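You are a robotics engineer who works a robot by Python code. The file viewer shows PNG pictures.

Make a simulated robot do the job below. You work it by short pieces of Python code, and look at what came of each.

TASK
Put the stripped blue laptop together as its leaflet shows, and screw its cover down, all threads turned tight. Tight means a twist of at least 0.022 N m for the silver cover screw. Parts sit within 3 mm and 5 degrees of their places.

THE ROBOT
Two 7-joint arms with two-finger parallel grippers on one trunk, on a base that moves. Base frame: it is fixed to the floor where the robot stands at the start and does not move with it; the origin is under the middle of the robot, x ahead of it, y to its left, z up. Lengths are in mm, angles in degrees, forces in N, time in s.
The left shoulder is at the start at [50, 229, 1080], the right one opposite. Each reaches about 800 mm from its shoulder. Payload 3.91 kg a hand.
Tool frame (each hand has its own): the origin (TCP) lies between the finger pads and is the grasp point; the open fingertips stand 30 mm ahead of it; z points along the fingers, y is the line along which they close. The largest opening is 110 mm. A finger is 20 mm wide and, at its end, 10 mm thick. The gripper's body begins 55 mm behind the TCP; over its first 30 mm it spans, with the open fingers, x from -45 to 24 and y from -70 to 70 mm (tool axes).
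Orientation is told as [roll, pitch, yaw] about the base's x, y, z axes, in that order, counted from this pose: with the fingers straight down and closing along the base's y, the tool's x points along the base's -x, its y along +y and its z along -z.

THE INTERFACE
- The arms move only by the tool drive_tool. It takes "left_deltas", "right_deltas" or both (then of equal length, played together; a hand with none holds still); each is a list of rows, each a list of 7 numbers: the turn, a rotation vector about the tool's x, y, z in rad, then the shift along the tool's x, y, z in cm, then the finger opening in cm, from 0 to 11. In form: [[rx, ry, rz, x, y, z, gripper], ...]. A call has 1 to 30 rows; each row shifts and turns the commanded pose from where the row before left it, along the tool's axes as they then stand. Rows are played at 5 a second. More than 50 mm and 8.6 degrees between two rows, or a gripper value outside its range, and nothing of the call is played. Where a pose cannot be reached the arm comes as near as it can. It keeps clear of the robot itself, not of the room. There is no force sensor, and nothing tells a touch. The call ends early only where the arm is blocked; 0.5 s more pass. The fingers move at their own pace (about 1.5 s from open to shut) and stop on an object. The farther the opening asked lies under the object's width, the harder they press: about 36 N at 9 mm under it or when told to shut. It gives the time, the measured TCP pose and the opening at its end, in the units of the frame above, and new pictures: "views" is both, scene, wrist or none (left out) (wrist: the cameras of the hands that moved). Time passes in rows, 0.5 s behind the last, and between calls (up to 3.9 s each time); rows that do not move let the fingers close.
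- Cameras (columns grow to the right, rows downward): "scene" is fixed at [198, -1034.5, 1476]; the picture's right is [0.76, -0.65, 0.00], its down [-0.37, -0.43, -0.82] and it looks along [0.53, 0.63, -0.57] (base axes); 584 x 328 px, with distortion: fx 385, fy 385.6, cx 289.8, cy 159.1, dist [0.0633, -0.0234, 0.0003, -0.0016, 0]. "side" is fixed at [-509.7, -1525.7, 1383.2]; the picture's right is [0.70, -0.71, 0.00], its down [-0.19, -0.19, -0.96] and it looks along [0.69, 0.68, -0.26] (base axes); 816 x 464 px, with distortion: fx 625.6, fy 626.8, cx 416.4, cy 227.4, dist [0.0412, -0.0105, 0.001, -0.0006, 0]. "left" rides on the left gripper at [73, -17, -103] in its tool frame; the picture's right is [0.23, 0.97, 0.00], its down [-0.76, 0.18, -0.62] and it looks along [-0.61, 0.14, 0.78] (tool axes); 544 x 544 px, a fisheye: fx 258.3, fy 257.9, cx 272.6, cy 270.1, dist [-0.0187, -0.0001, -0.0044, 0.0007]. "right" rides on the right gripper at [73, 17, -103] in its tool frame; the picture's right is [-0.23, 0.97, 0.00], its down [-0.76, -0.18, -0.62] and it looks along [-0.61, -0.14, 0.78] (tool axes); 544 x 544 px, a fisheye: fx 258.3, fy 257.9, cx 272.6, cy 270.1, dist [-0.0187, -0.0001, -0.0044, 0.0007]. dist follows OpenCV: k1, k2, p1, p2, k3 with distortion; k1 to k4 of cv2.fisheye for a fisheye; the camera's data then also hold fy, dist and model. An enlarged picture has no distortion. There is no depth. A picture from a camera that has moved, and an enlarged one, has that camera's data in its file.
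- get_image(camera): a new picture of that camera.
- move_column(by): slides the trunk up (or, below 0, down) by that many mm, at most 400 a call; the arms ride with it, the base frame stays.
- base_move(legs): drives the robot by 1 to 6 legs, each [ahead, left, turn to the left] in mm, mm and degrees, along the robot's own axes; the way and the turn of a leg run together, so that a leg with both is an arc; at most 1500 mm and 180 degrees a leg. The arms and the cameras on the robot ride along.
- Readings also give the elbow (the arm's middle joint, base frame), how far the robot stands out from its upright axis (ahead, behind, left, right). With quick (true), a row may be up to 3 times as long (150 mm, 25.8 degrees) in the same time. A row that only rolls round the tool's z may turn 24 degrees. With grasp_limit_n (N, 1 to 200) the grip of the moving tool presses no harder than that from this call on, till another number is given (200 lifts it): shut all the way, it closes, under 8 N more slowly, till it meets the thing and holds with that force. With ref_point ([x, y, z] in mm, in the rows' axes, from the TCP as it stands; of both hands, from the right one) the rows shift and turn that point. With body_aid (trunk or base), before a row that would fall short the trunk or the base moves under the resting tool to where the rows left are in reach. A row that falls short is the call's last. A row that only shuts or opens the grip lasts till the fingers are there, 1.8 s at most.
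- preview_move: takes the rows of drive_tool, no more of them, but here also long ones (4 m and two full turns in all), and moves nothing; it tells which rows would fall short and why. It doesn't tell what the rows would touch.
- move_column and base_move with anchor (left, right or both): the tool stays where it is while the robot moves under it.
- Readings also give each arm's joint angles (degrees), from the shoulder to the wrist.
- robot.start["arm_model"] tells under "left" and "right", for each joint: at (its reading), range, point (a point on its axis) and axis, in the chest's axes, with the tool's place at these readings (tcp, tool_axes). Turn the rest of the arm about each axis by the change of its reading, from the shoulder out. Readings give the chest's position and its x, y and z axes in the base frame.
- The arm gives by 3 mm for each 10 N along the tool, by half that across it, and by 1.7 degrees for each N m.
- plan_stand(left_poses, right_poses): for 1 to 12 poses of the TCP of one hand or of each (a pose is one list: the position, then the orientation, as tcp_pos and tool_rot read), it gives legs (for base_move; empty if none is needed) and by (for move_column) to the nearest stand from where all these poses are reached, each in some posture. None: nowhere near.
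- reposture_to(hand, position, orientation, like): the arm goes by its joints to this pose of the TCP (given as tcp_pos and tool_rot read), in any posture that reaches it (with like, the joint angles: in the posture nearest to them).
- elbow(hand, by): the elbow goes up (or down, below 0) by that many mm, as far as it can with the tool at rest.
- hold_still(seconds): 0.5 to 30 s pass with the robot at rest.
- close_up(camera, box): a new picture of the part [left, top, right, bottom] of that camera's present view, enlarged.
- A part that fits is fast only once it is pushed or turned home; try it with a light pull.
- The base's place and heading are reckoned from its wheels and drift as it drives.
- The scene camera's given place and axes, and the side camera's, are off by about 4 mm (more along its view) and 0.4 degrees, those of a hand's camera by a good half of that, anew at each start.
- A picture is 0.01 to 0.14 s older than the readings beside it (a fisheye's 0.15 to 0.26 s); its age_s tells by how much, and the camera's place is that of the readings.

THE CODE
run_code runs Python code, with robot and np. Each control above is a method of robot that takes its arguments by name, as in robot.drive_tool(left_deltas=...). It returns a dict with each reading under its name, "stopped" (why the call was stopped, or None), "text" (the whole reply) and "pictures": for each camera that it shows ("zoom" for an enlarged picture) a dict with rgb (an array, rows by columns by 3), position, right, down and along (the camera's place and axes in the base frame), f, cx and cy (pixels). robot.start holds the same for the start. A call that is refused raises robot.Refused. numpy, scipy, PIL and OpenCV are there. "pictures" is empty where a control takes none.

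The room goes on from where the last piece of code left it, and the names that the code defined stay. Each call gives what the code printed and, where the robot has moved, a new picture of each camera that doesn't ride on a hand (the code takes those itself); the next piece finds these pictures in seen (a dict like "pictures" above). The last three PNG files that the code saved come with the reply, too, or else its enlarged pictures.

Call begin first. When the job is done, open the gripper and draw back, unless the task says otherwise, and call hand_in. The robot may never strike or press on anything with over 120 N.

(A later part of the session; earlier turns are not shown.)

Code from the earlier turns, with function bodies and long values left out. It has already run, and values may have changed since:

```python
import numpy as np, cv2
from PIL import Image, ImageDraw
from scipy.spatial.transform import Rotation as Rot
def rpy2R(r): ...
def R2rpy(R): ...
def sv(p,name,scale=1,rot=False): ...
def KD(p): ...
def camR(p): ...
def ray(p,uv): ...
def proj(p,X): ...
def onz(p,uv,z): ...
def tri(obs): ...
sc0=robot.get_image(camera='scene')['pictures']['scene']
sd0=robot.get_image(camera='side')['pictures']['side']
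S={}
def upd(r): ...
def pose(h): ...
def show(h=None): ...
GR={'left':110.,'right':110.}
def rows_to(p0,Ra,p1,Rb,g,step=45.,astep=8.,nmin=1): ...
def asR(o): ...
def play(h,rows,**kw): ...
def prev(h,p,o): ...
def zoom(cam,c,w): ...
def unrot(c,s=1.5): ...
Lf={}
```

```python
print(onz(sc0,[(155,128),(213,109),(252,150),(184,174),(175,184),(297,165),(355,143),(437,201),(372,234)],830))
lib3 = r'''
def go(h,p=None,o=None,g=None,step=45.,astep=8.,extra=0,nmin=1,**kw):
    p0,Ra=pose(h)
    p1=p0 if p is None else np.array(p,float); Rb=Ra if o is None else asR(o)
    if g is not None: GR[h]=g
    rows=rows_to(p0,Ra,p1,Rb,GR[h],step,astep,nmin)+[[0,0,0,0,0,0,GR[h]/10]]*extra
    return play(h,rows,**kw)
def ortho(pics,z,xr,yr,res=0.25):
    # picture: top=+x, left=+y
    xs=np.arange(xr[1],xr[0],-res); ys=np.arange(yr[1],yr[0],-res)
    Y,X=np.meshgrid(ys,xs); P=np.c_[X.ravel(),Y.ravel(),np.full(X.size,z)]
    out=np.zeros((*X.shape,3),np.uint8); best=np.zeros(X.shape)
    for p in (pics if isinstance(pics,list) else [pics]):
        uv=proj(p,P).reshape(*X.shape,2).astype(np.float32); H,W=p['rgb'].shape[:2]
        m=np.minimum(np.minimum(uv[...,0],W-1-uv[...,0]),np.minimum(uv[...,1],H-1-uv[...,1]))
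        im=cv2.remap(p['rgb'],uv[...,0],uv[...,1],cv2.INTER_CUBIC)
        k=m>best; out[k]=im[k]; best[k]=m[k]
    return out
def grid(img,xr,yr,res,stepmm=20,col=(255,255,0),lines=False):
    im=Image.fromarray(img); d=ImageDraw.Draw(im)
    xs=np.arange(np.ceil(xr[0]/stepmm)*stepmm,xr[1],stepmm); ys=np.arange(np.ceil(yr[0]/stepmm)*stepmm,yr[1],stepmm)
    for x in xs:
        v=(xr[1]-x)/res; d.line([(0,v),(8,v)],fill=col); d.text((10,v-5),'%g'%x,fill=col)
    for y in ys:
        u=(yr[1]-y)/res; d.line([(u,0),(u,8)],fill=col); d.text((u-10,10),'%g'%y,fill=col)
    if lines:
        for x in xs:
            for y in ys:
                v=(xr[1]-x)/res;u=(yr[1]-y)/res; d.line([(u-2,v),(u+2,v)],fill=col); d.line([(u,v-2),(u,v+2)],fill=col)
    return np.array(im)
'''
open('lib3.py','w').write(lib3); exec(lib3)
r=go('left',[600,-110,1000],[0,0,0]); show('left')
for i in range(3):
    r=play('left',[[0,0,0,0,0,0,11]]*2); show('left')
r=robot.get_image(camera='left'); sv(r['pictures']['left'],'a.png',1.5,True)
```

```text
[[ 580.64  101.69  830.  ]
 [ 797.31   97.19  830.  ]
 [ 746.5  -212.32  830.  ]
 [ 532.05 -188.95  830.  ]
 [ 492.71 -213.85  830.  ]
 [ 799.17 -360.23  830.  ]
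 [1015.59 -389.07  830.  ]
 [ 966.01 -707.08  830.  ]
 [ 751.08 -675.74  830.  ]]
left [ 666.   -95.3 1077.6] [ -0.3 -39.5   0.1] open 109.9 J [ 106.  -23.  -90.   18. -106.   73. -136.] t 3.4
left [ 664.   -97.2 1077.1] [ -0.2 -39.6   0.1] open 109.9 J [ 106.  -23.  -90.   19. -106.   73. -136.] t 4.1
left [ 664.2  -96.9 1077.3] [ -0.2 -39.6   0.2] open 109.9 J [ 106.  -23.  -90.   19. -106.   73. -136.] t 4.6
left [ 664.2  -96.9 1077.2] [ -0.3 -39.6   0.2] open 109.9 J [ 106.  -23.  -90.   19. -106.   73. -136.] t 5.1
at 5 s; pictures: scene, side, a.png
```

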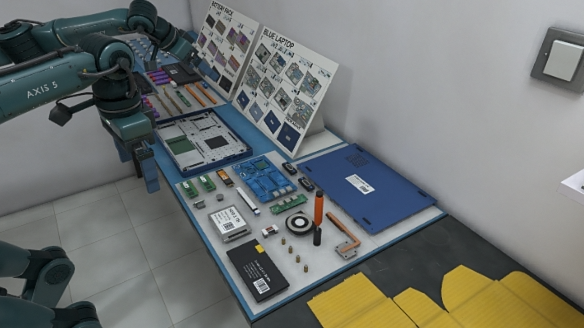

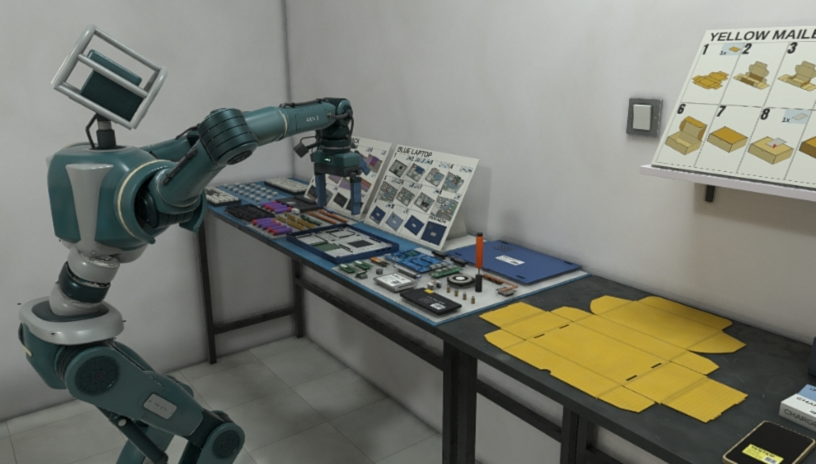

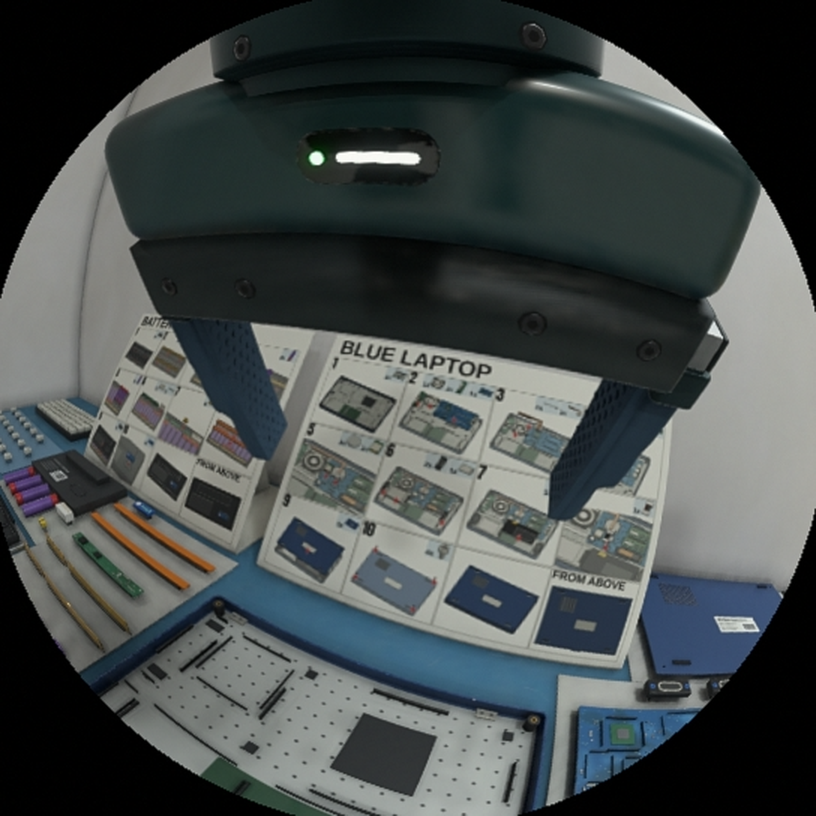

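```python
KEYS=('time:','left_tcp','left_tool','left_opening','left_joint','left_elbow','right_tcp','right_tool','right_opening','right_joint','right_elbow','trunk travel','robot x','stands out','chest ','left joints allow','right joints allow')
def upd(r):
    for k,v in r.items():
        if k not in('pictures','text'): S[k]=v
    ex=[l for l in r['text'].split('\n') if l.strip() and not l.startswith(KEYS)]
    if r.get('stopped') or ex: print('NOTE:',r.get('stopped'),ex)
    return r
r=go('left',[400,100,1100],[0,0,0]); show('left'); print(r.keys())
print(tri([(sc0,(52,268)),(sd0,(222,440))]))
pl=robot.get_image(camera='left')['pictures']['left']; sv(pl,'a.png',1.5,True)
pr=robot.get_image(camera='right')['pictures']['right']; sv(pr,'b.png',1.5,True)
z=robot.close_up(camera='side',box=[0,200,480,464])['pictures']['zoom']; sv(z,'c.png',1.3)
print(robot.plan_stand(right_poses=[[780,80,860,0,0,-8],[540,-190,860,0,0,-8],[450,-620,860,0,0,-8],[760,-640,860,0,0,-8],[780,-350,860,0,0,-8]])['text'])
```

```text
left [ 400.4   99.5 1102. ] [ 0.  -0.3  0. ] open 109.9 J [ 118.   31.  -86.   99.  -63.  103. -108.] t 7.3
dict_keys(['stopped', 'text', 'time', 'left_tcp_pos', 'left_tool_rot', 'left_opening', 'left_joint angles', 'left_elbow', 'right_tcp_pos', 'right_tool_rot', 'right_opening', 'right_joint angles', 'right_elbow', "left joints allow a turn about the tool's z of", 'trunk travel left (down, up)', 'robot x, y, heading', 'stands out', 'chest position', 'chest axes', 'pictures'])
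(array([189.67,  30.27, 404.11]), array([98.45, 98.45]))
legs: [[225.0, -75.0, 0.0], [0.0, 0.0, 15.0]]
by: 0.0
at 7 s; pictures: scene, side, a.png, b.png, c.png
```

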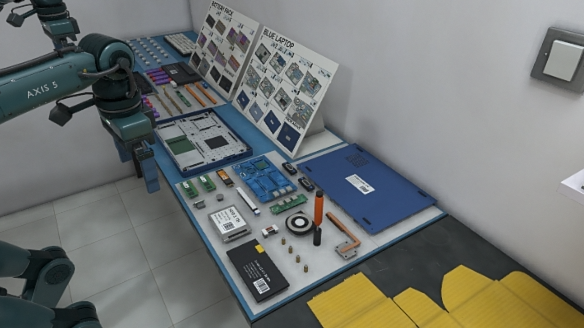

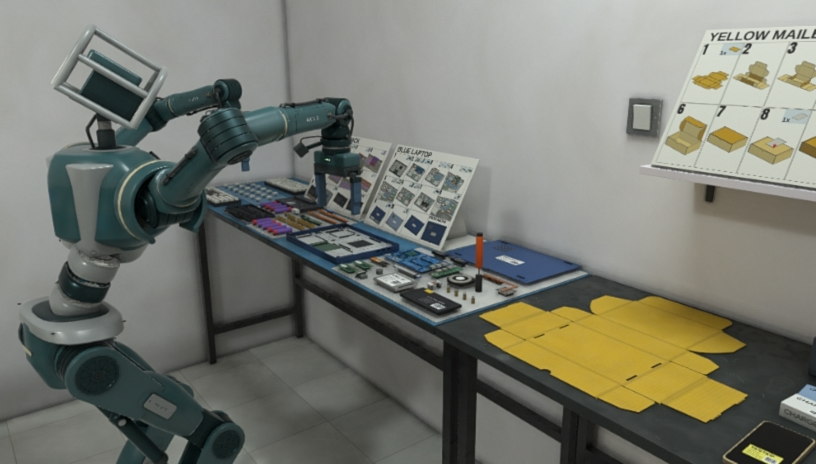

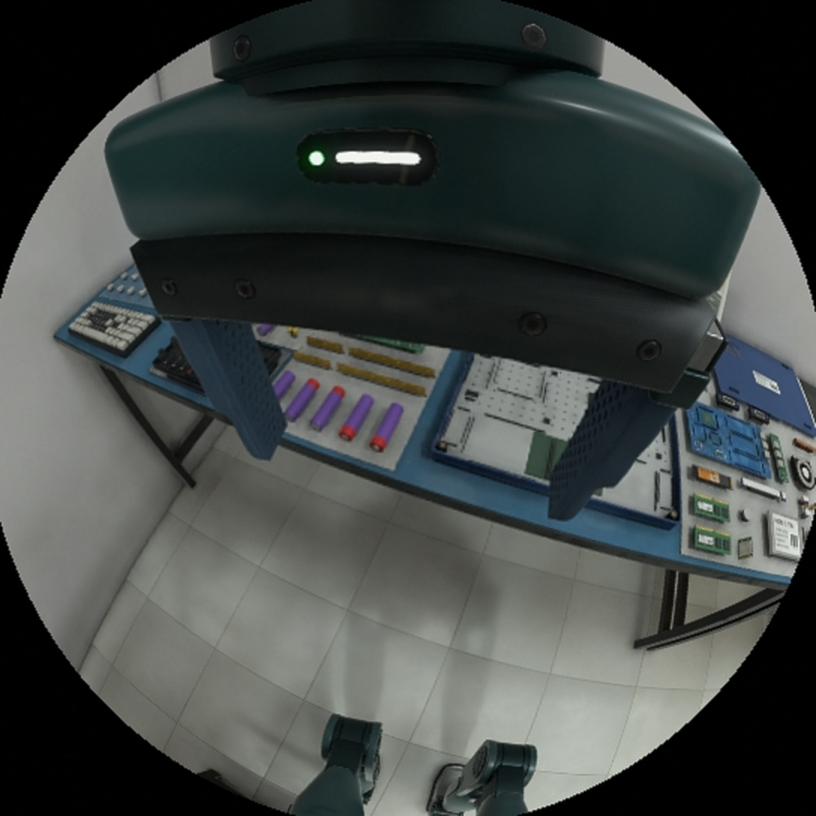

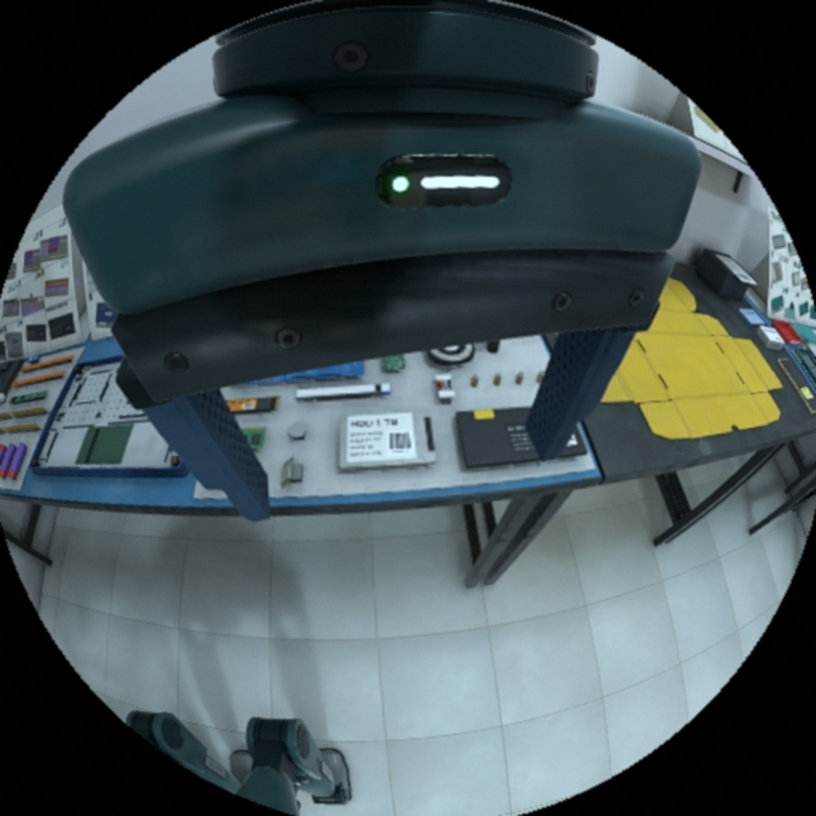

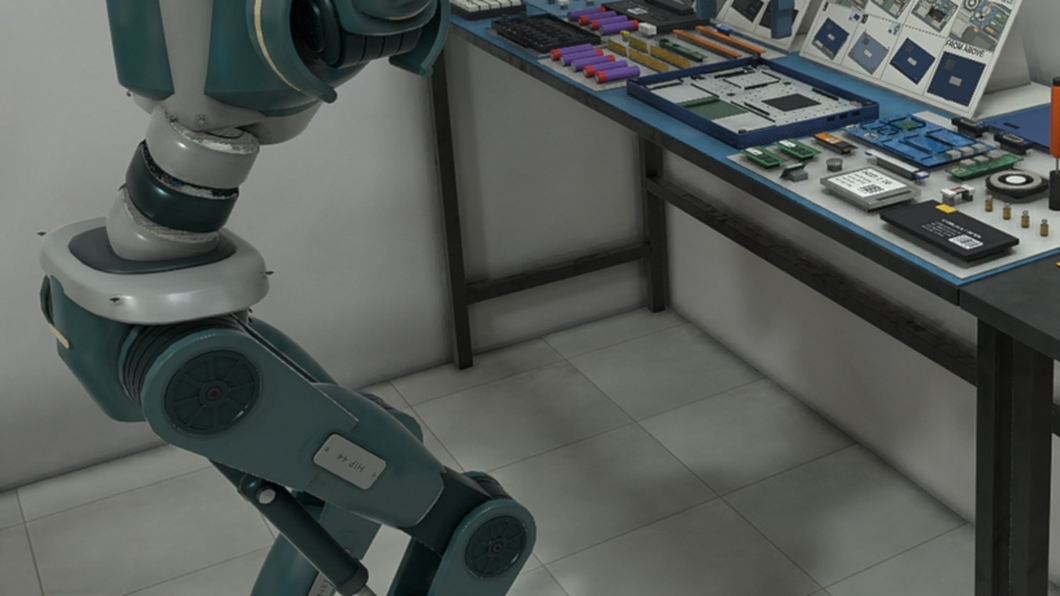

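```python
import time
lib4 = r'''
from scipy.optimize import least_squares
AM=robot.start['arm_model']
def fk(h,q,full=False):
    m=AM[h]; R=np.eye(3); t=np.zeros(3); pts=[]
    for i in range(7):
        a=np.array(m['axis'][i]);a=a/np.linalg.norm(a);c=np.array(m['point'][i])
        pts.append(R@c+t)
        Ri=cv2.Rodrigues(a*np.radians(q[i]-m['at'][i]))[0]
        t=R@(c-Ri@c)+t; R=R@Ri
    p=R@np.array(m['tcp'])+t; Rt=R@np.array(m['tool_axes']).T
    return (p,Rt,pts) if full else (p,Rt)
def ik(h,p,R,q0,chest=None,margin=4,w=0.002):
    if chest is None: cp=np.array(S['chest position']);cR=np.array(S['chest axes']).T
    else: cp,cR=chest
    pc=cR.T@(np.array(p)-cp);Rc=cR.T@asR(R)
    rg=np.array(AM[h]['range']);lo=rg[:,0]+margin;hi=rg[:,1]-margin;q0=np.clip(q0,lo+.01,hi-.01)
    def f(q):
        a,b=fk(h,q); return np.r_[a-pc,cv2.Rodrigues(b.T@Rc)[0].ravel()*300,(q-q0)*w]
    s=least_squares(f,q0,bounds=(lo,hi),max_nfev=60)
    a,b,pts=fk(h,s.x,True)
    return s.x,np.linalg.norm(s.fun[:6]),cR@pts[3]+cp
'''
open('lib4.py','w').write(lib4); exec(lib4)
print(fk('left',S['left_joint angles']),S['chest position'])
print(onz(sc0,[(187,187),(207,182),(226,177),(199,204),(229,220),(257,268),(262,179),(246,200),(289,205),(299,222),(345,245),(289,167),(307,184),(305,268),(269,231)],830))
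T=[(785,85),(770,30),(600,85),(545,-180),(735,-195),(520,-240),(490,-300),(490,-400),(470,-560),(520,-630),(660,-640),(700,-330),(760,-430),(740,-520)]
for (x,y,hd,z) in [(250,-50,0,1130),(280,-50,0,1130),(280,-30,10,1130),(280,-80,10,1130),(250,-50,15,1130),(300,-80,-8,1130)]:
    ch=(np.array([x,y,z]),Rot.from_euler('z',hd,degrees=True).as_matrix())
    out=[]
    for t in T:
        q,e,el=ik('right',[t[0],t[1],860],[0,0,-8],np.array([50,70,20,90,90,-80,30.]),ch)
        out.append('%.0f/%.0f'%(e,el[2]))
    print(x,y,hd,z,out)
```

```text
(array([399.85,  99.85,  21.37]), array([[-1.  ,  0.  ,  0.01],
       [ 0.  ,  1.  , -0.  ],
       [-0.01, -0.  , -1.  ]])) [0.2, -0.5, 1080.2]
[[ 510.74 -246.14  830.  ]
 [ 561.79 -261.66  830.  ]
 [ 612.76 -276.    830.  ]
 [ 500.85 -326.91  830.  ]
 [ 526.32 -424.42  830.  ]
 [ 492.58 -583.05  830.  ]
 [ 682.67 -347.52  830.  ]
 [ 598.99 -391.02  830.  ]
 [ 670.06 -476.81  830.  ]
 [ 649.08 -538.39  830.  ]
 [ 679.13 -658.71  830.  ]
 [ 775.24 -352.77  830.  ]
 [ 761.71 -443.73  830.  ]
 [ 568.67 -648.07  830.  ]
 [ 576.63 -515.37  830.  ]]
250 -50 0 1130 ['15/1083', '0/1071', '0/990', '0/977', '0/1006', '8/1046', '34/996', '6/1222', '0/1263', '0/1235', '0/1038', '0/1007', '0/1006', '0/1013']
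280 -50 0 1130 ['0/1075', '0/1039', '0/1003', '0/963', '0/1005', '31/1078', '57/988', '26/1295', '0/1279', '0/1257', '0/1073', '0/1009', '0/1010', '0/1021']
280 -30 10 1130 ['0/1037', '0/1009', '0/988', '36/1104', '0/1004', '65/988', '80/1292', '31/1334', '0/1316', '0/1265', '0/1198', '0/1030', '0/1038', '0/1104']
280 -80 10 1130 ['0/1069', '0/1028', '0/992', '18/1046', '0/1003', '57/1139', '88/984', '59/1321', '0/1333', '0/1301', '0/1217', '0/1008', '0/1022', '0/1085']
250 -50 15 1130 ['0/1034', '0/1009', '0/979', '24/1093', '0/991', '56/987', '75/1296', '31/1334', '0/1318', '0/1272', '0/1208', '0/1040', '0/1048', '0/1138']
300 -80 -8 1130 ['53/1073', '7/1074', '15/1034', '0/972', '0/1010', '14/1055', '48/1120', '32/1015', '0/1258', '0/1207', '0/1026', '0/1004', '0/1006', '0/1012']
at 7 s; pictures: none, as the robot has not moved
```

```python
T=[(785,85),(745,75),(600,85),(545,-180),(735,-195),(510,-246),(500,-327),(562,-262),(526,-424),(492,-583),(570,-650),(679,-658),(775,-352),(761,-443)]
seeds=[np.array([50,70,20,90,90,-80,30.]),np.array([60,30,-40,70,100,-60,60.])]
t0=time.time()
for (x,y,hd) in [(230,-50,5),(230,-20,5),(230,-60,12),(250,-40,5),(210,-50,15)]:
    out=[]
    for t in T:
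        s=''
        for z in (1080,1180,1280):
            ch=(np.array([x,y,z]),Rot.from_euler('z',hd,degrees=True).as_matrix())
            ok=False
            for sd in seeds:
                q,e,el=ik('right',[t[0],t[1],860],[0,0,-8],sd,ch,margin=6)
                if e<1: ok=True;break
            s+='#' if ok else '.'
        out.append(s)
    print(x,y,hd,' '.join(out),time.time()-t0)
```

```text
230 -50 5 ... ##. ### ### ### ..# ..# ### ### ### ### ### ### ### 1.5931456089019775
230 -20 5 ##. ### ### ### ### ..# ..# ### ### ### ### ### ### ### 3.0763680934906006
230 -60 12 ##. ### ### .## ### ..# ..# .## .## ### ### ### ### ### 4.848456859588623
250 -40 5 ##. ### ### .## ### ..# ..# .## ### ### ### ### ### ### 6.65713906288147
210 -50 15 ##. ### ### .## ### ..# ..# .## ### ### ### ### ### ### 8.389997720718384
at 7 s; pictures: none, as the robot has not moved
```

```python
upd(robot.move_column(by=100))
r=go('left',[300,300,1200],[0,0,0])
r=upd(robot.base_move(legs=[[225,-25,0],[0,0,5]])); print(r['text'])
pr=robot.get_image(camera='right')['pictures']['right']; sv(pr,'b.png',1.5,True)
```

```text
time: 12.9
left_tcp_pos: [491.2, 300.4, 1201.6]
left_tool_rot: [0.0, 0.0, 5.3]
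left_opening: 109.9
left_joint angles: [127.5, 71.4, -86.3, 121.6, -56.9, 115.5, -121.7]
left_elbow: [319.3, 502.2, 1250.5]
right_tcp_pos: [615.3, -420.3, 1176.3]
right_tool_rot: [0.0, 0.0, 5.3]
right_opening: 110.0
right_joint angles: [3.1, 121.3, 7.4, 103.4, 122.9, -92.3, 15.3]
right_elbow: [328.5, -510.8, 1340.2]
trunk travel left (down, up): [-400.0, 103.0]
robot x, y, heading: [224.2, -30.1, 5.4]
stands out: [399.0, 295.0, 579.0, 562.0]
chest position: [222.0, -26.1, 1179.3]
chest axes: [[0.9957, 0.0931, -0.0002], [-0.0931, 0.9957, 0.0003], [0.0002, -0.0003, 1.0]]
at 13 s; pictures: scene, side, b.png
```

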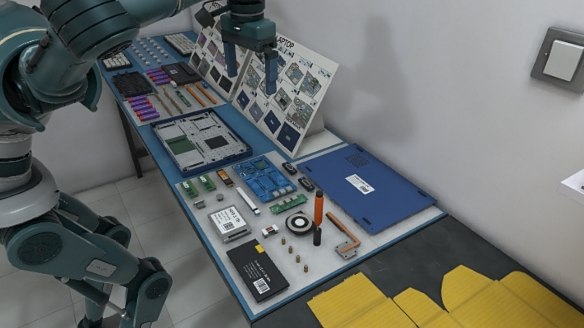

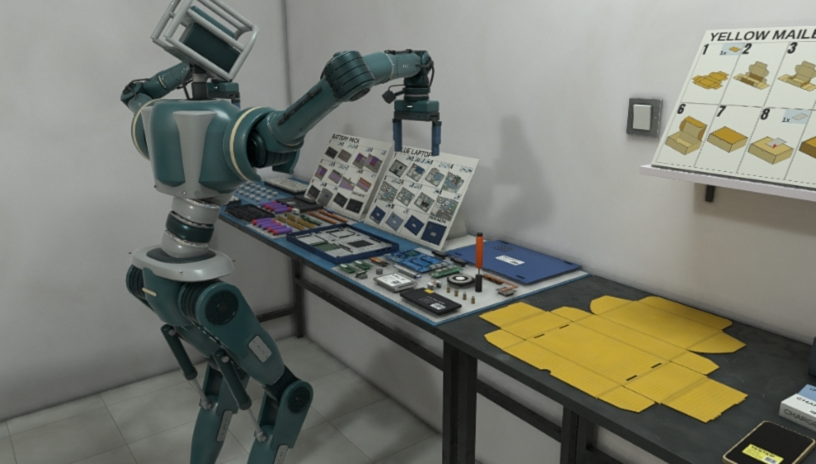

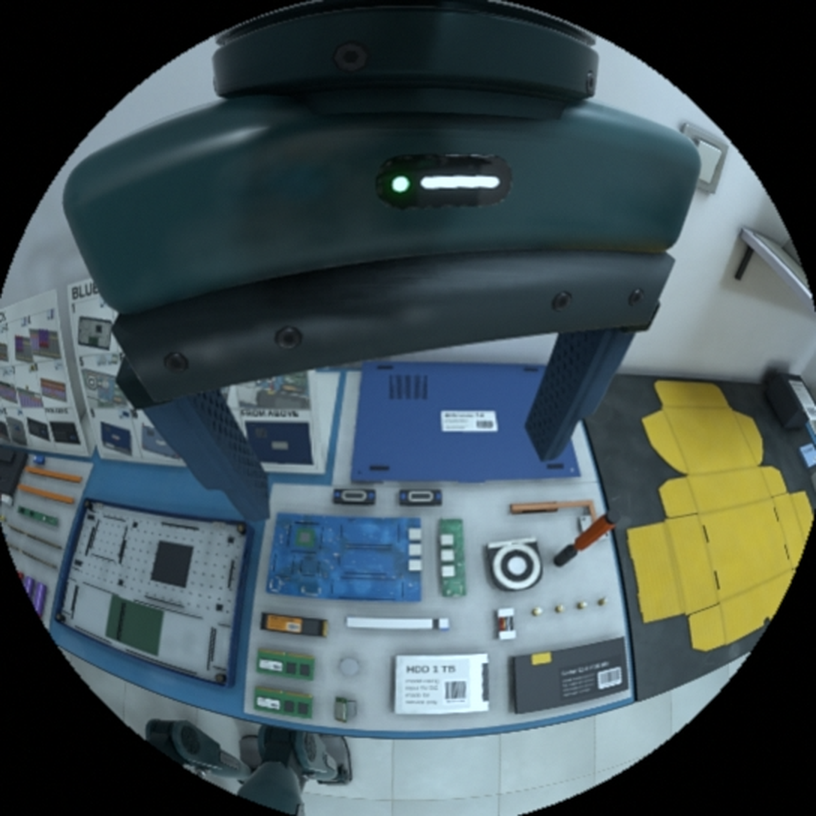

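```python
r=go('right',[660,-60,1000],[0,0,-8]); show('right')
r=upd(robot.hold_still(seconds=1)); show('right')
r=play('right',[[0,0,0,0,0,0,11]]*2); show('right')
r=play('right',[[0,0,0,0,0,0,11]]*2); show('right')
for i in range(3):
    r=go('right',[660,-60,1000],[0,0,-8],extra=2); show('right')
print(S['chest position'])
pr=robot.get_image(camera='right')['pictures']['right']; sv(pr,'b.png',1.5,True)
p,R=pose('right'); print(R.T@(pr['position']-p),camR(pr)@R)
```

```text
NOTE: None ['right hand out of reach, approached as far as the arm can: row 9 (row 9: joint 1, 2 at its end (1 is at the shoulder); short by 48.0 mm and 1.0 degrees)']
right [ 654.9 -104.1 1021.2] [ 0.1  0.1 -6.5] open 110.0 J [-66. 147.  67. 108. 106. -75.  81.] t 15.1
right [ 654.8 -104.3 1021.3] [ 0.1  0.2 -6.5] open 110.0 J [-66. 147.  67. 108. 106. -75.  81.] t 16.1
right [ 654.8 -104.3 1021.2] [ 0.1  0.2 -6.5] open 110.0 J [-66. 147.  67. 108. 106. -75.  81.] t 16.5
right [ 654.8 -104.3 1021.2] [ 0.1  0.2 -6.5] open 110.0 J [-66. 147.  67. 108. 106. -75.  81.] t 17.0
NOTE: None ['right hand out of reach, approached as far as the arm can: row 1 (row 1: joint 1, 2 at its end (1 is at the shoulder); short by 24.0 mm and 1.0 degrees)']
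right [ 654.4 -102.9 1020.8] [ 0.1  0.2 -6.5] open 110.0 J [-66. 147.  67. 108. 107. -75.  81.] t 17.5
NOTE: None ['right hand out of reach, approached as far as the arm can: row 1 (row 1: joint 1, 2 at its end (1 is at the shoulder); short by 24.0 mm and 1.0 degrees)']
right [ 655.  -102.8 1019.5] [ 0.3 -0.1 -6.6] open 110.0 J [-66. 147.  67. 109. 106. -74.  81.] t 17.8
NOTE: None ['right hand out of reach, approached as far as the arm can: row 1 (row 1: joint 1, 2 at its end (1 is at the shoulder); short by 24.0 mm and 1.0 degrees)']
right [ 655.  -102.8 1019.4] [ 0.3 -0.1 -6.6] open 110.0 J [-66. 147.  67. 109. 106. -74.  81.] t 18.1
[221.9, -25.7, 1179.7]
[  73.01   16.24 -103.84] [[-0.22  0.97 -0.  ]
 [-0.76 -0.18 -0.62]
 [-0.61 -0.14  0.78]]
at 18 s; pictures: scene, side, b.png
```

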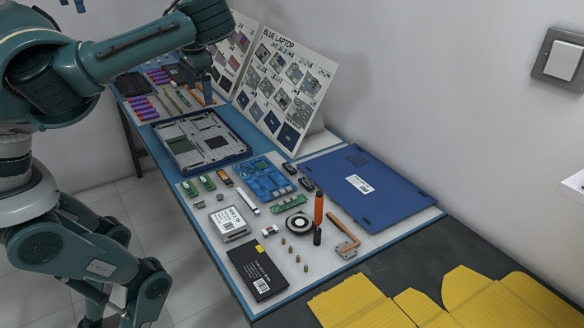

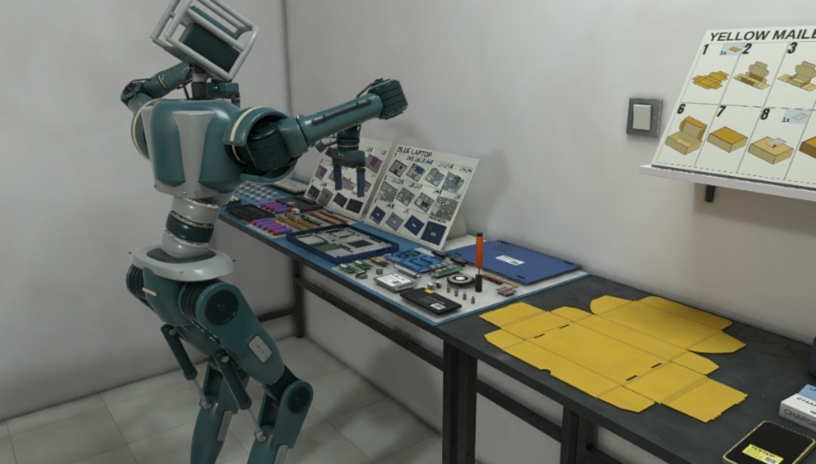

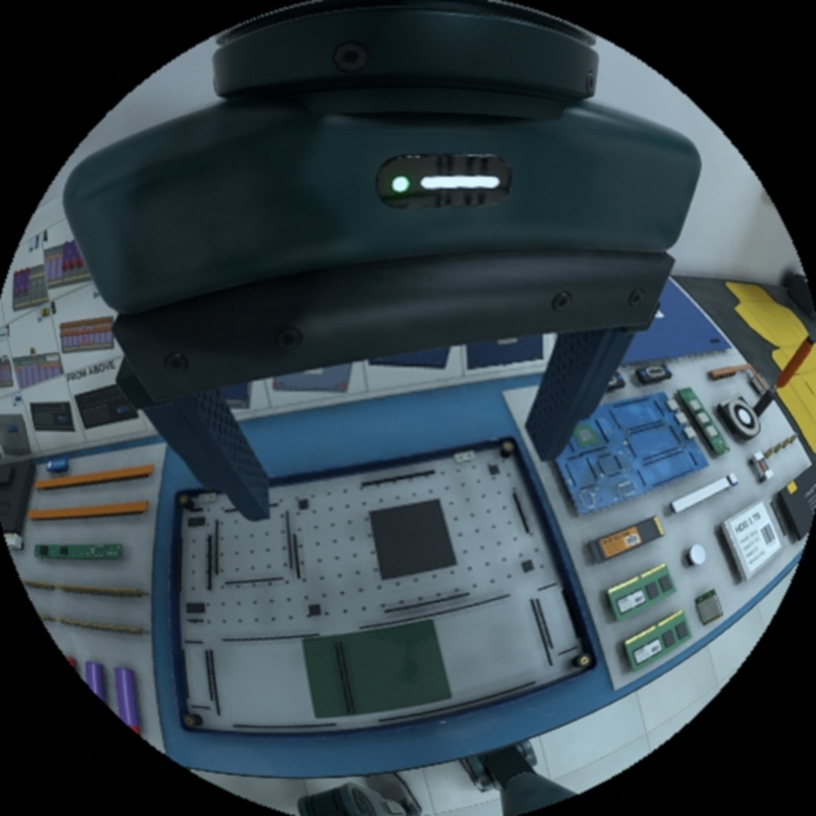

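```python
r=go('right',[560,-450,1200],[0,0,0]); show('right')
q,e,el=ik('right',[560,-450,1200],[0,0,0],np.array([120,60,-100,110,120,-95,30.]));print(q,e,el)
q2,e,el=ik('right',[660,-60,1000],[0,0,-8],np.array([100,30,-70,100,100,-90,80.]));print(q2,e,el)
try:
    r=upd(robot.reposture_to(hand='right',position=[560,-450,1200],orientation=[0,0,0],like=[float(x) for x in q])); show('right')
except robot.Refused as ex: print(ex)
```

```text
right [ 560.  -449.8 1199.4] [ 0.3 -0.1 -0.3] open 110.0 J [  26.  103.    5.  107.  113. -115.   26.] t 21.0
[ 166.     77.31 -139.19  103.8   109.81 -111.     29.06] 57.757002152512285 [ 356.44 -544.05 1255.77]
[ 85.76  28.09 -83.28 102.9   87.41 -95.43  87.81] 8.457632745690928e-06 [ 587.53 -350.55 1162.51]
right [ 560.4 -449.5 1199.1] [0.1 0.2 0.2] open 110.0 J [ 23. 125.  -9. 107. 126. -96.  14.] t 22.3
at 22 s; pictures: scene, side
```

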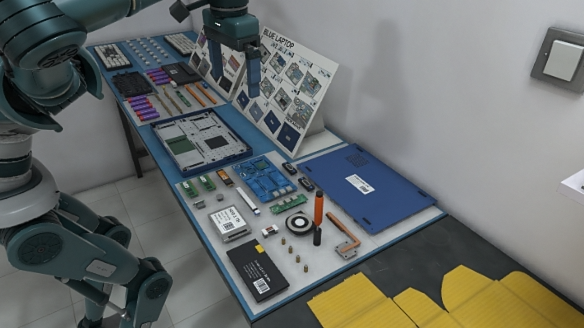

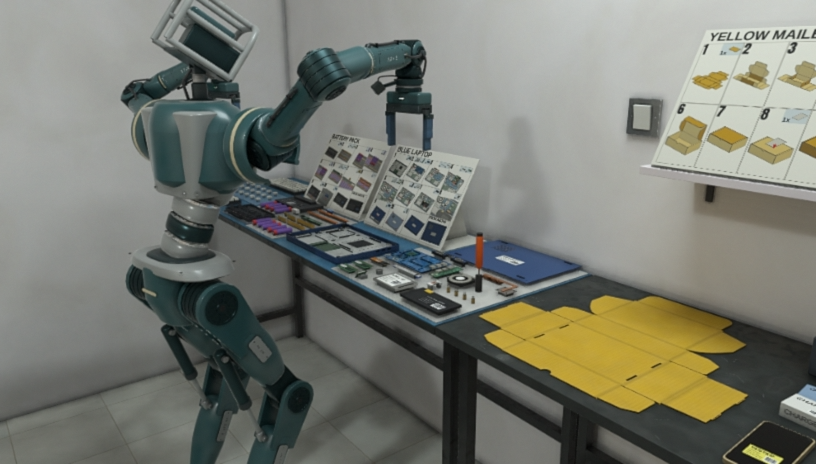

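```python
q,e,el=ik('right',[650,-300,1100],[0,0,-8],np.array([90,40,-80,100,90,-95,60.]));print(q,e,el)
try:
    r=upd(robot.reposture_to(hand='right',position=[650,-300,1100],orientation=[0,0,-8],like=[float(x) for x in q])); show('right')
except robot.Refused as ex: print(ex)
r=go('right',[660,-60,1000],[0,0,-8]); show('right')
r=upd(robot.hold_still(seconds=1)); show('right')
r=play('right',[[0,0,0,0,0,0,11]]*2); show('right')
for i in range(3):
    r=go('right',[660,-60,1000],[0,0,-8],extra=2); show('right')
```

```text
[ 112.32   67.42  -95.53  111.58  103.61 -100.84   58.38] 0.0016598089100494135 [ 447.65 -513.9  1228.97]
right [ 650.4 -300.6 1100.1] [-0.1 -0.1 -8.1] open 110.0 J [ 109.   67.  -91.  112.  103. -102.   59.] t 25.8
right [ 658.2  -58.3 1002.1] [-0.3  0.  -8.2] open 110.0 J [ 97.  28. -96. 103.  95. -86.  88.] t 27.4
right [ 658.2  -58.3 1002.2] [-0.1  0.  -8.1] open 110.0 J [ 97.  28. -96. 103.  95. -86.  88.] t 28.4
right [ 658.3  -58.3 1002.2] [-0.1  0.  -8.1] open 110.0 J [ 97.  28. -96. 103.  95. -86.  88.] t 28.8
right [660.6 -60.4 999.4] [-0.1  0.  -8.1] open 110.0 J [ 96.  28. -96. 103.  95. -86.  88.] t 29.5
right [660.2 -60.1 999.5] [ 0.2  0.5 -7.6] open 110.0 J [ 96.  28. -96. 103.  95. -86.  87.] t 30.2
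right [659.7 -60.6 999.5] [ 0.3 -0.4 -8.1] open 110.0 J [ 96.  28. -96. 103.  94. -86.  88.] t 30.9
at 31 s; pictures: scene, side
```

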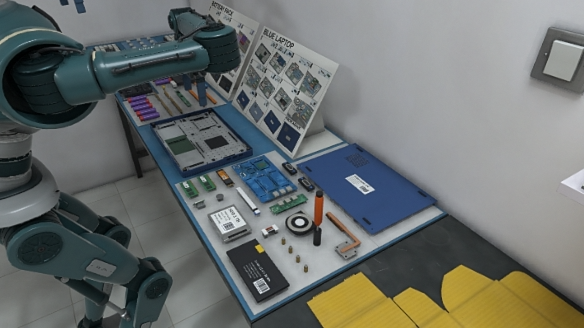

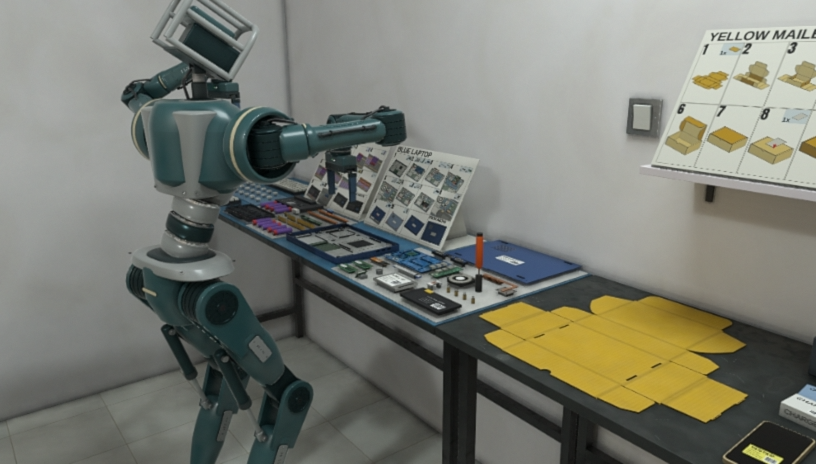

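```python
def shot(h,X,w=90):
    pp=robot.get_image(camera=h)['pictures'][h]
    return zoom(h,proj(pp,X),w)
np.set_printoptions(precision=3)
ref=None
for i in range(6):
    d=[[0,0,0,1,0,0,11],[0,0,0,0,1,0,11],[0,0,0,0,0,-1,11]][i%3]
    s=1 if i<3 else -1
    a=[s*x for x in d[:6]]+[11]; b=[-s*x for x in d[:6]]+[11]
    play('right',[a]*2+[[0,0,0,0,0,0,11]]); play('right',[b]*2+[[0,0,0,0,0,0,11]]*2)
    z=robot.close_up(camera='right',box=[220,130,310,220])['pictures']['zoom']
    g=cv2.cvtColor(z['rgb'],cv2.COLOR_RGB2GRAY).astype(np.float32)
    if ref is None: ref=g
    sh=cv2.phaseCorrelate(ref,g,cv2.createHanningWindow(g.shape[::-1],cv2.CV_32F))
    p,R=pose('right')
    print(p,np.array(S['right_tool_rot']),z['position'],Rot.from_matrix(camR(z).T).as_euler('xyz',degrees=True),np.array(sh[0]),z['f'],R.T@(z['position']-p))
print(S['right_joint angles'],z['right'],z['down'])
sv(z,'a.png',1.5,True)
```

```text
[660.1 -61.  998.8] [ 0.3 -0.1 -8.2] [ 589.6  -34.3 1103.4] [141.308  -0.395  68.854] [0. 0.] 1288.5 [  73.405   16.92  -104.641]
[660.2 -60.6 999.3] [ 0.5 -0.3 -8. ] [ 589.7  -34.1 1103.3] [141.22   -0.461  68.759] [-1.633  2.53 ] 1288.5 [  72.956   17.341 -104.236]
[ 660.3  -60.4 1000.7] [ 0.5 -0.2 -8. ] [ 589.7  -32.9 1102.4] [141.323  -0.39   68.724] [-8.479  1.411] 1288.5 [  73.385   18.296 -101.801]
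[659.5 -61.4 999.9] [ 0.4 -0.4 -8. ] [ 590.3  -34.3 1101.9] [141.27   -0.411  68.803] [ 0.162 -4.38 ] 1288.5 [  71.584   17.921 -102.38 ]
[659.4 -61.6 998.2] [ 0.2 -0.2 -8.1] [ 589.9  -34.5 1101.9] [141.263  -0.407  68.73 ] [2.214 5.129] 1288.5 [  72.263   17.4   -103.893]
[659.8 -59.6 998.4] [ 0.3 -0.2 -8.1] [ 589.7  -32.4 1102.9] [141.24   -0.35   68.778] [-6.595  6.24 ] 1288.5 [  72.868   17.6   -104.664]
[96.6, 28.4, -95.8, 103.3, 94.8, -85.7, 87.9] [0.362 0.932 0.006] [ 0.726 -0.286  0.626]
at 41 s; pictures: scene, side, a.png
```

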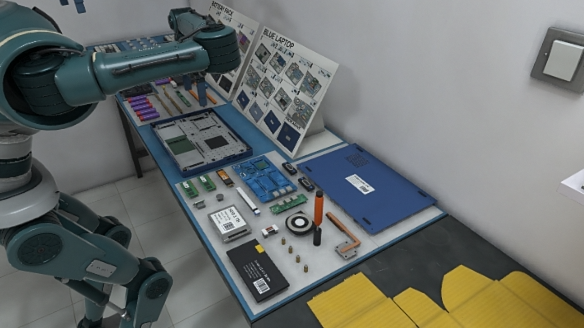

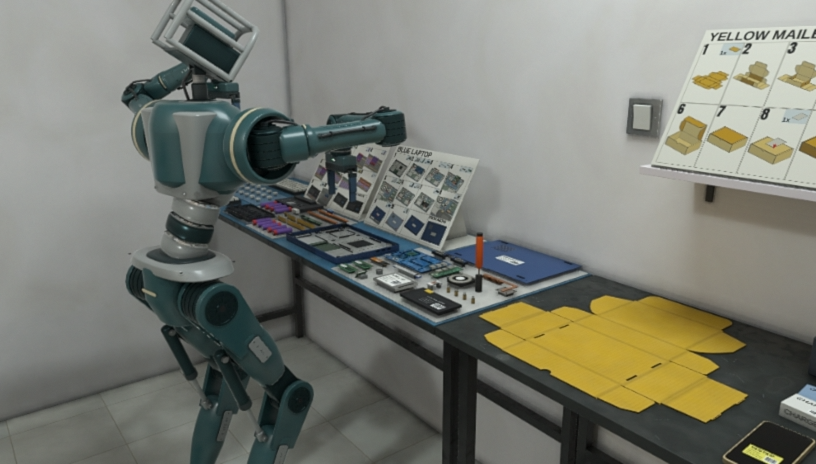

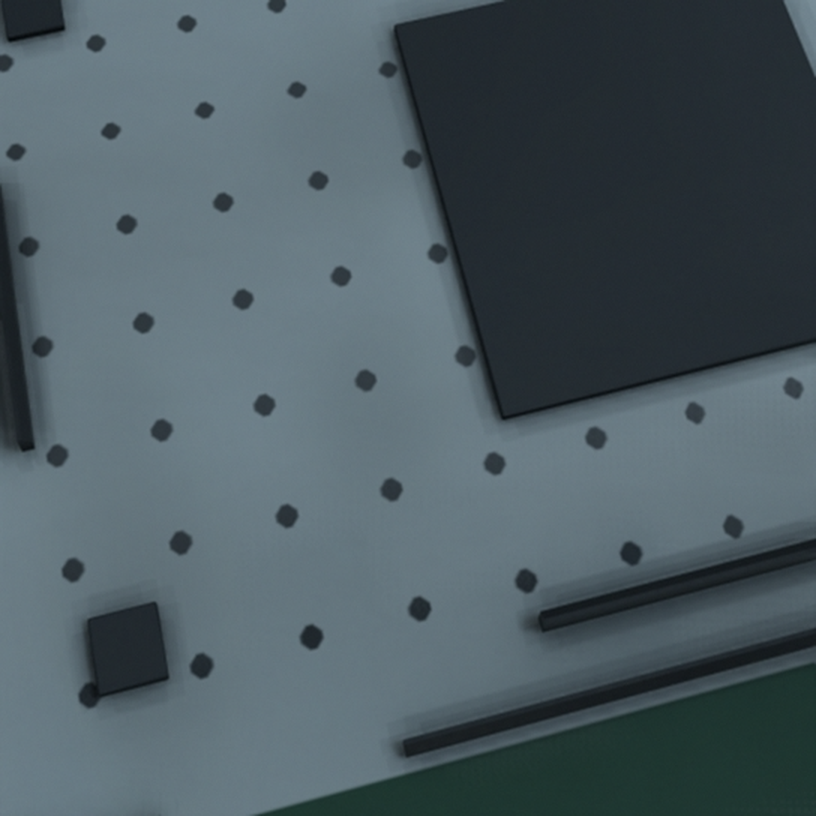

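```python
lib5 = r'''
MOUNT={'right':[],'left':[]}
def img(h):
    pp=robot.get_image(camera=h)['pictures'][h]
    if h in MOUNT:
        p,R=pose(h); MOUNT[h].append((R.T@(pp['position']-p),R.T@camR(pp).T))
    return pp
def zoom(cam,c,w):
    c=np.array(c,float); c=np.clip(c,w/2,544-w/2) if cam in('left','right') else c
    return robot.close_up(camera=cam,box=[float(c[0]-w/2),float(c[1]-w/2),float(c[0]+w/2),float(c[1]+w/2)])['pictures']['zoom']
def shots(h,Xs,w=90):
    pp=img(h)
    return [zoom(h,proj(pp,X),w) for X in Xs]
'''
open('lib5.py','w').write(lib5); exec(lib5)
CAL=[]
t0=time.time()
for p,o in [([660,-60,1000],[0,0,-8]),([720,-20,920],[0,0,-8]),([720,-100,900],[0,15,-8]),([700,-60,900],[0,-10,-8]),([700,-60,920],[15,0,-8]),([700,-60,920],[-15,0,-8]),([700,-60,920],[0,0,35]),([700,-60,920],[0,0,82]),([700,-20,960],[0,15,82]),([700,-100,900],[10,0,110]),([700,-60,930],[0,0,-50])]:
    go('right',p,o,extra=1); 
    zs=shots('right',[[715,-20,820],[715,40,820],[690,-140,820]],110); CAL.append(zs); show('right')
print(time.time()-t0)
sv(CAL[1][0],'a.png',1,True);sv(CAL[7][0],'b.png',1,True)
```

```text
right [ 660.4  -59.8 1001. ] [-0.1  0.1 -8.1] open 110.0 J [ 97.  28. -96. 103.  95. -86.  88.] t 41.6
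right [717.5 -21.5 919.2] [-0.1 -0.3 -7.6] open 110.0 J [  88.   17. -100.   83.   89.  -79.   79.] t 43.0
right [ 721.2 -100.3  898.9] [ 0.2 15.4 -8.1] open 110.0 J [ 83.  26. -98.  76. 100. -85.  62.] t 44.0
right [699.1 -60.  902.2] [  0.2 -10.4  -8.2] open 110.0 J [  87.   25. -104.   98.   74.  -75.   90.] t 45.2
right [701.1 -58.9 921. ] [14.5 -0.1 -8.1] open 110.0 J [ 85.  34. -97.  98.  88. -67.  77.] t 46.2
right [700.7 -59.9 918.2] [-14.7   0.2  -7.8] open 110.0 J [  90.   16. -104.   83.   89.  -91.   81.] t 47.7
right [700.  -60.4 919.7] [-0.3 -0.3 35. ] open 110.0 J [  87.   25. -100.   92.   87.  -79.   38.] t 49.3
right [699.9 -60.  920.2] [ 0.2  0.2 82.3] open 110.0 J [  87.   25. -100.   92.   87.  -79.  -10.] t 50.9
right [698.9 -20.6 961.7] [ 0.1 15.  81.9] open 110.0 J [  92.    9. -100.   78.   92.  -95.   -8.] t 51.8
right [700.8 -99.  898.4] [ 10.   -0.3 109.7] open 110.0 J [ 83.  27. -98.  85.  92. -85. -46.] t 53.3
right [700.  -60.8 931.2] [  0.   -0.4 -50.1] open 110.0 J [ 86.  25. -97.  92.  85. -82. 123.] t 57.6
112.01170444488525
at 58 s; pictures: scene, side, a.png, b.png
```

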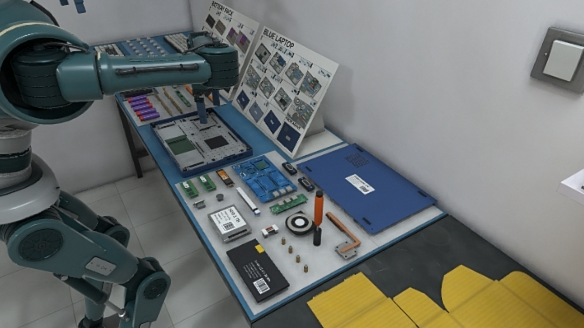

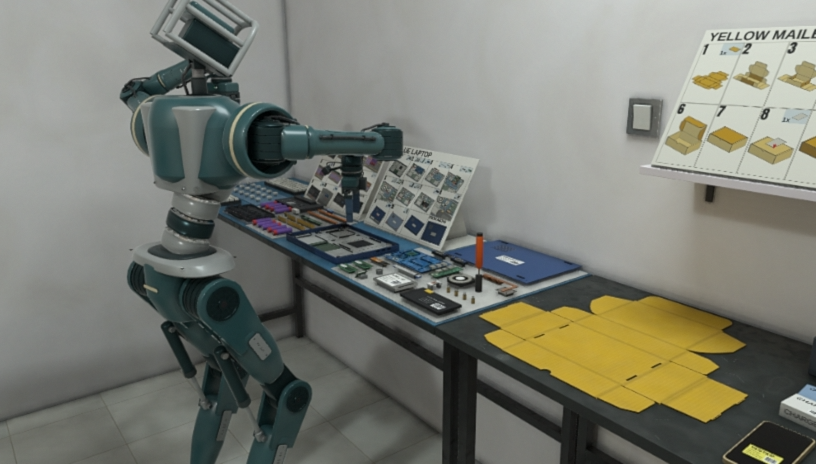

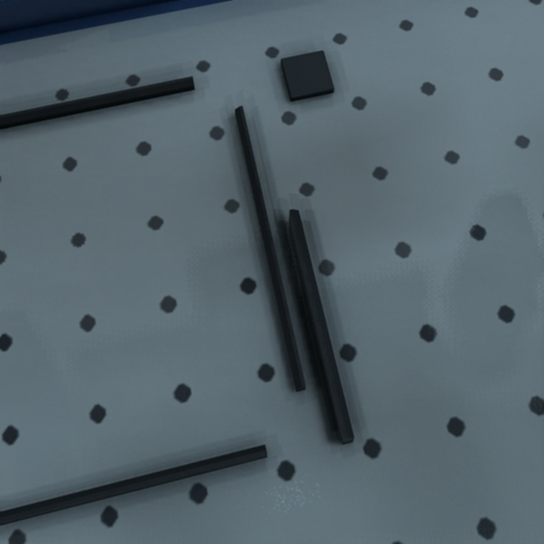

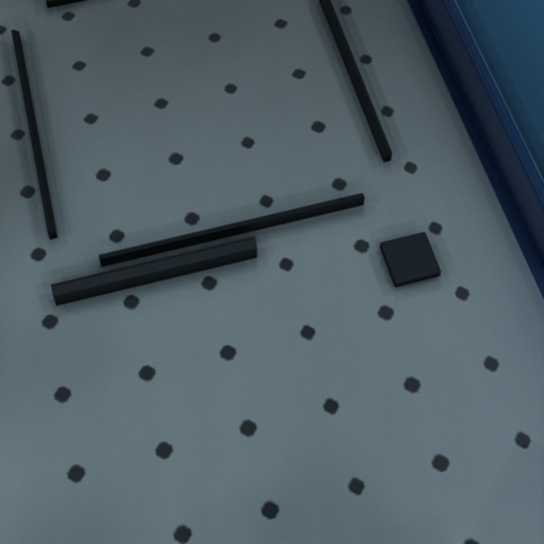

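```python
def dots(z):
    g=cv2.cvtColor(z['rgb'],cv2.COLOR_RGB2GRAY).astype(np.float32); g=cv2.GaussianBlur(g,(0,0),1)
    bg=cv2.morphologyEx(g,cv2.MORPH_CLOSE,cv2.getStructuringElement(cv2.MORPH_ELLIPSE,(41,41)))
    m=((g<0.72*bg)&(bg>50)).astype(np.uint8)
    n,lab,st,ce=cv2.connectedComponentsWithStats(m); out=[]
    for i in range(1,n):
        x,y,w,h,a=st[i]
        if x<2 or y<2 or x+w>541 or y+h>541 or a<20 or a>700: continue
        if a/(w*h)<0.55 or max(w,h)/min(w,h)>1.7: continue
        c=z['rgb'][max(y-4,0),x+w//2].astype(float)
        if c[2]>1.45*c[0] : continue
        out.append(ce[i])
    return np.array(out)
D=[[dots(z) for z in zs] for zs in CAL]
import matplotlib; matplotlib.use('Agg'); import matplotlib.pyplot as plt
fig,ax=plt.subplots(1,1,figsize=(14,8))
for i,(zs,ds) in enumerate(zip(CAL,D)):
    P=np.vstack([np.atleast_2d(onz(z,d,822)) for z,d in zip(zs,ds) if len(d)]); ax.plot(-P[:,1],P[:,0],'.',label=str(i))
ax.set_aspect('equal');ax.legend();ax.set_xlim(-120,220);ax.set_ylim(620,810);fig.savefig('a.png',bbox_inches='tight')
```

```text
Traceback (most recent call last):
  File "code19", line 15, in <module>
    import matplotlib; matplotlib.use('Agg'); import matplotlib.pyplot as plt
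    ^^^^^^^^^^^^^^^^^
ModuleNotFoundError: No module named 'matplotlib'
at 58 s; pictures: none, as the robot has not moved
```

```python
can=np.zeros((800,1400,3),np.uint8)
rng=np.random.default_rng(0)
for i,(zs,ds) in enumerate(zip(CAL,D)):
    P=np.vstack([np.atleast_2d(onz(z,d,822)) for z,d in zip(zs,ds) if len(d)]); col=tuple(int(c) for c in rng.integers(60,255,3))
    for x,y,_ in P: cv2.circle(can,(int((120-y)*4),int((820-x)*4)),2,col,-1)
sv(grid(can,(620,820),(-230,120),.25),'a.png')
sv(grid(ortho(CAL[0],822,(620,820),(-230,120),.25),(620,820),(-230,120),.25),'b.png')
```

```text
at 58 s; pictures: a.png, b.png
```

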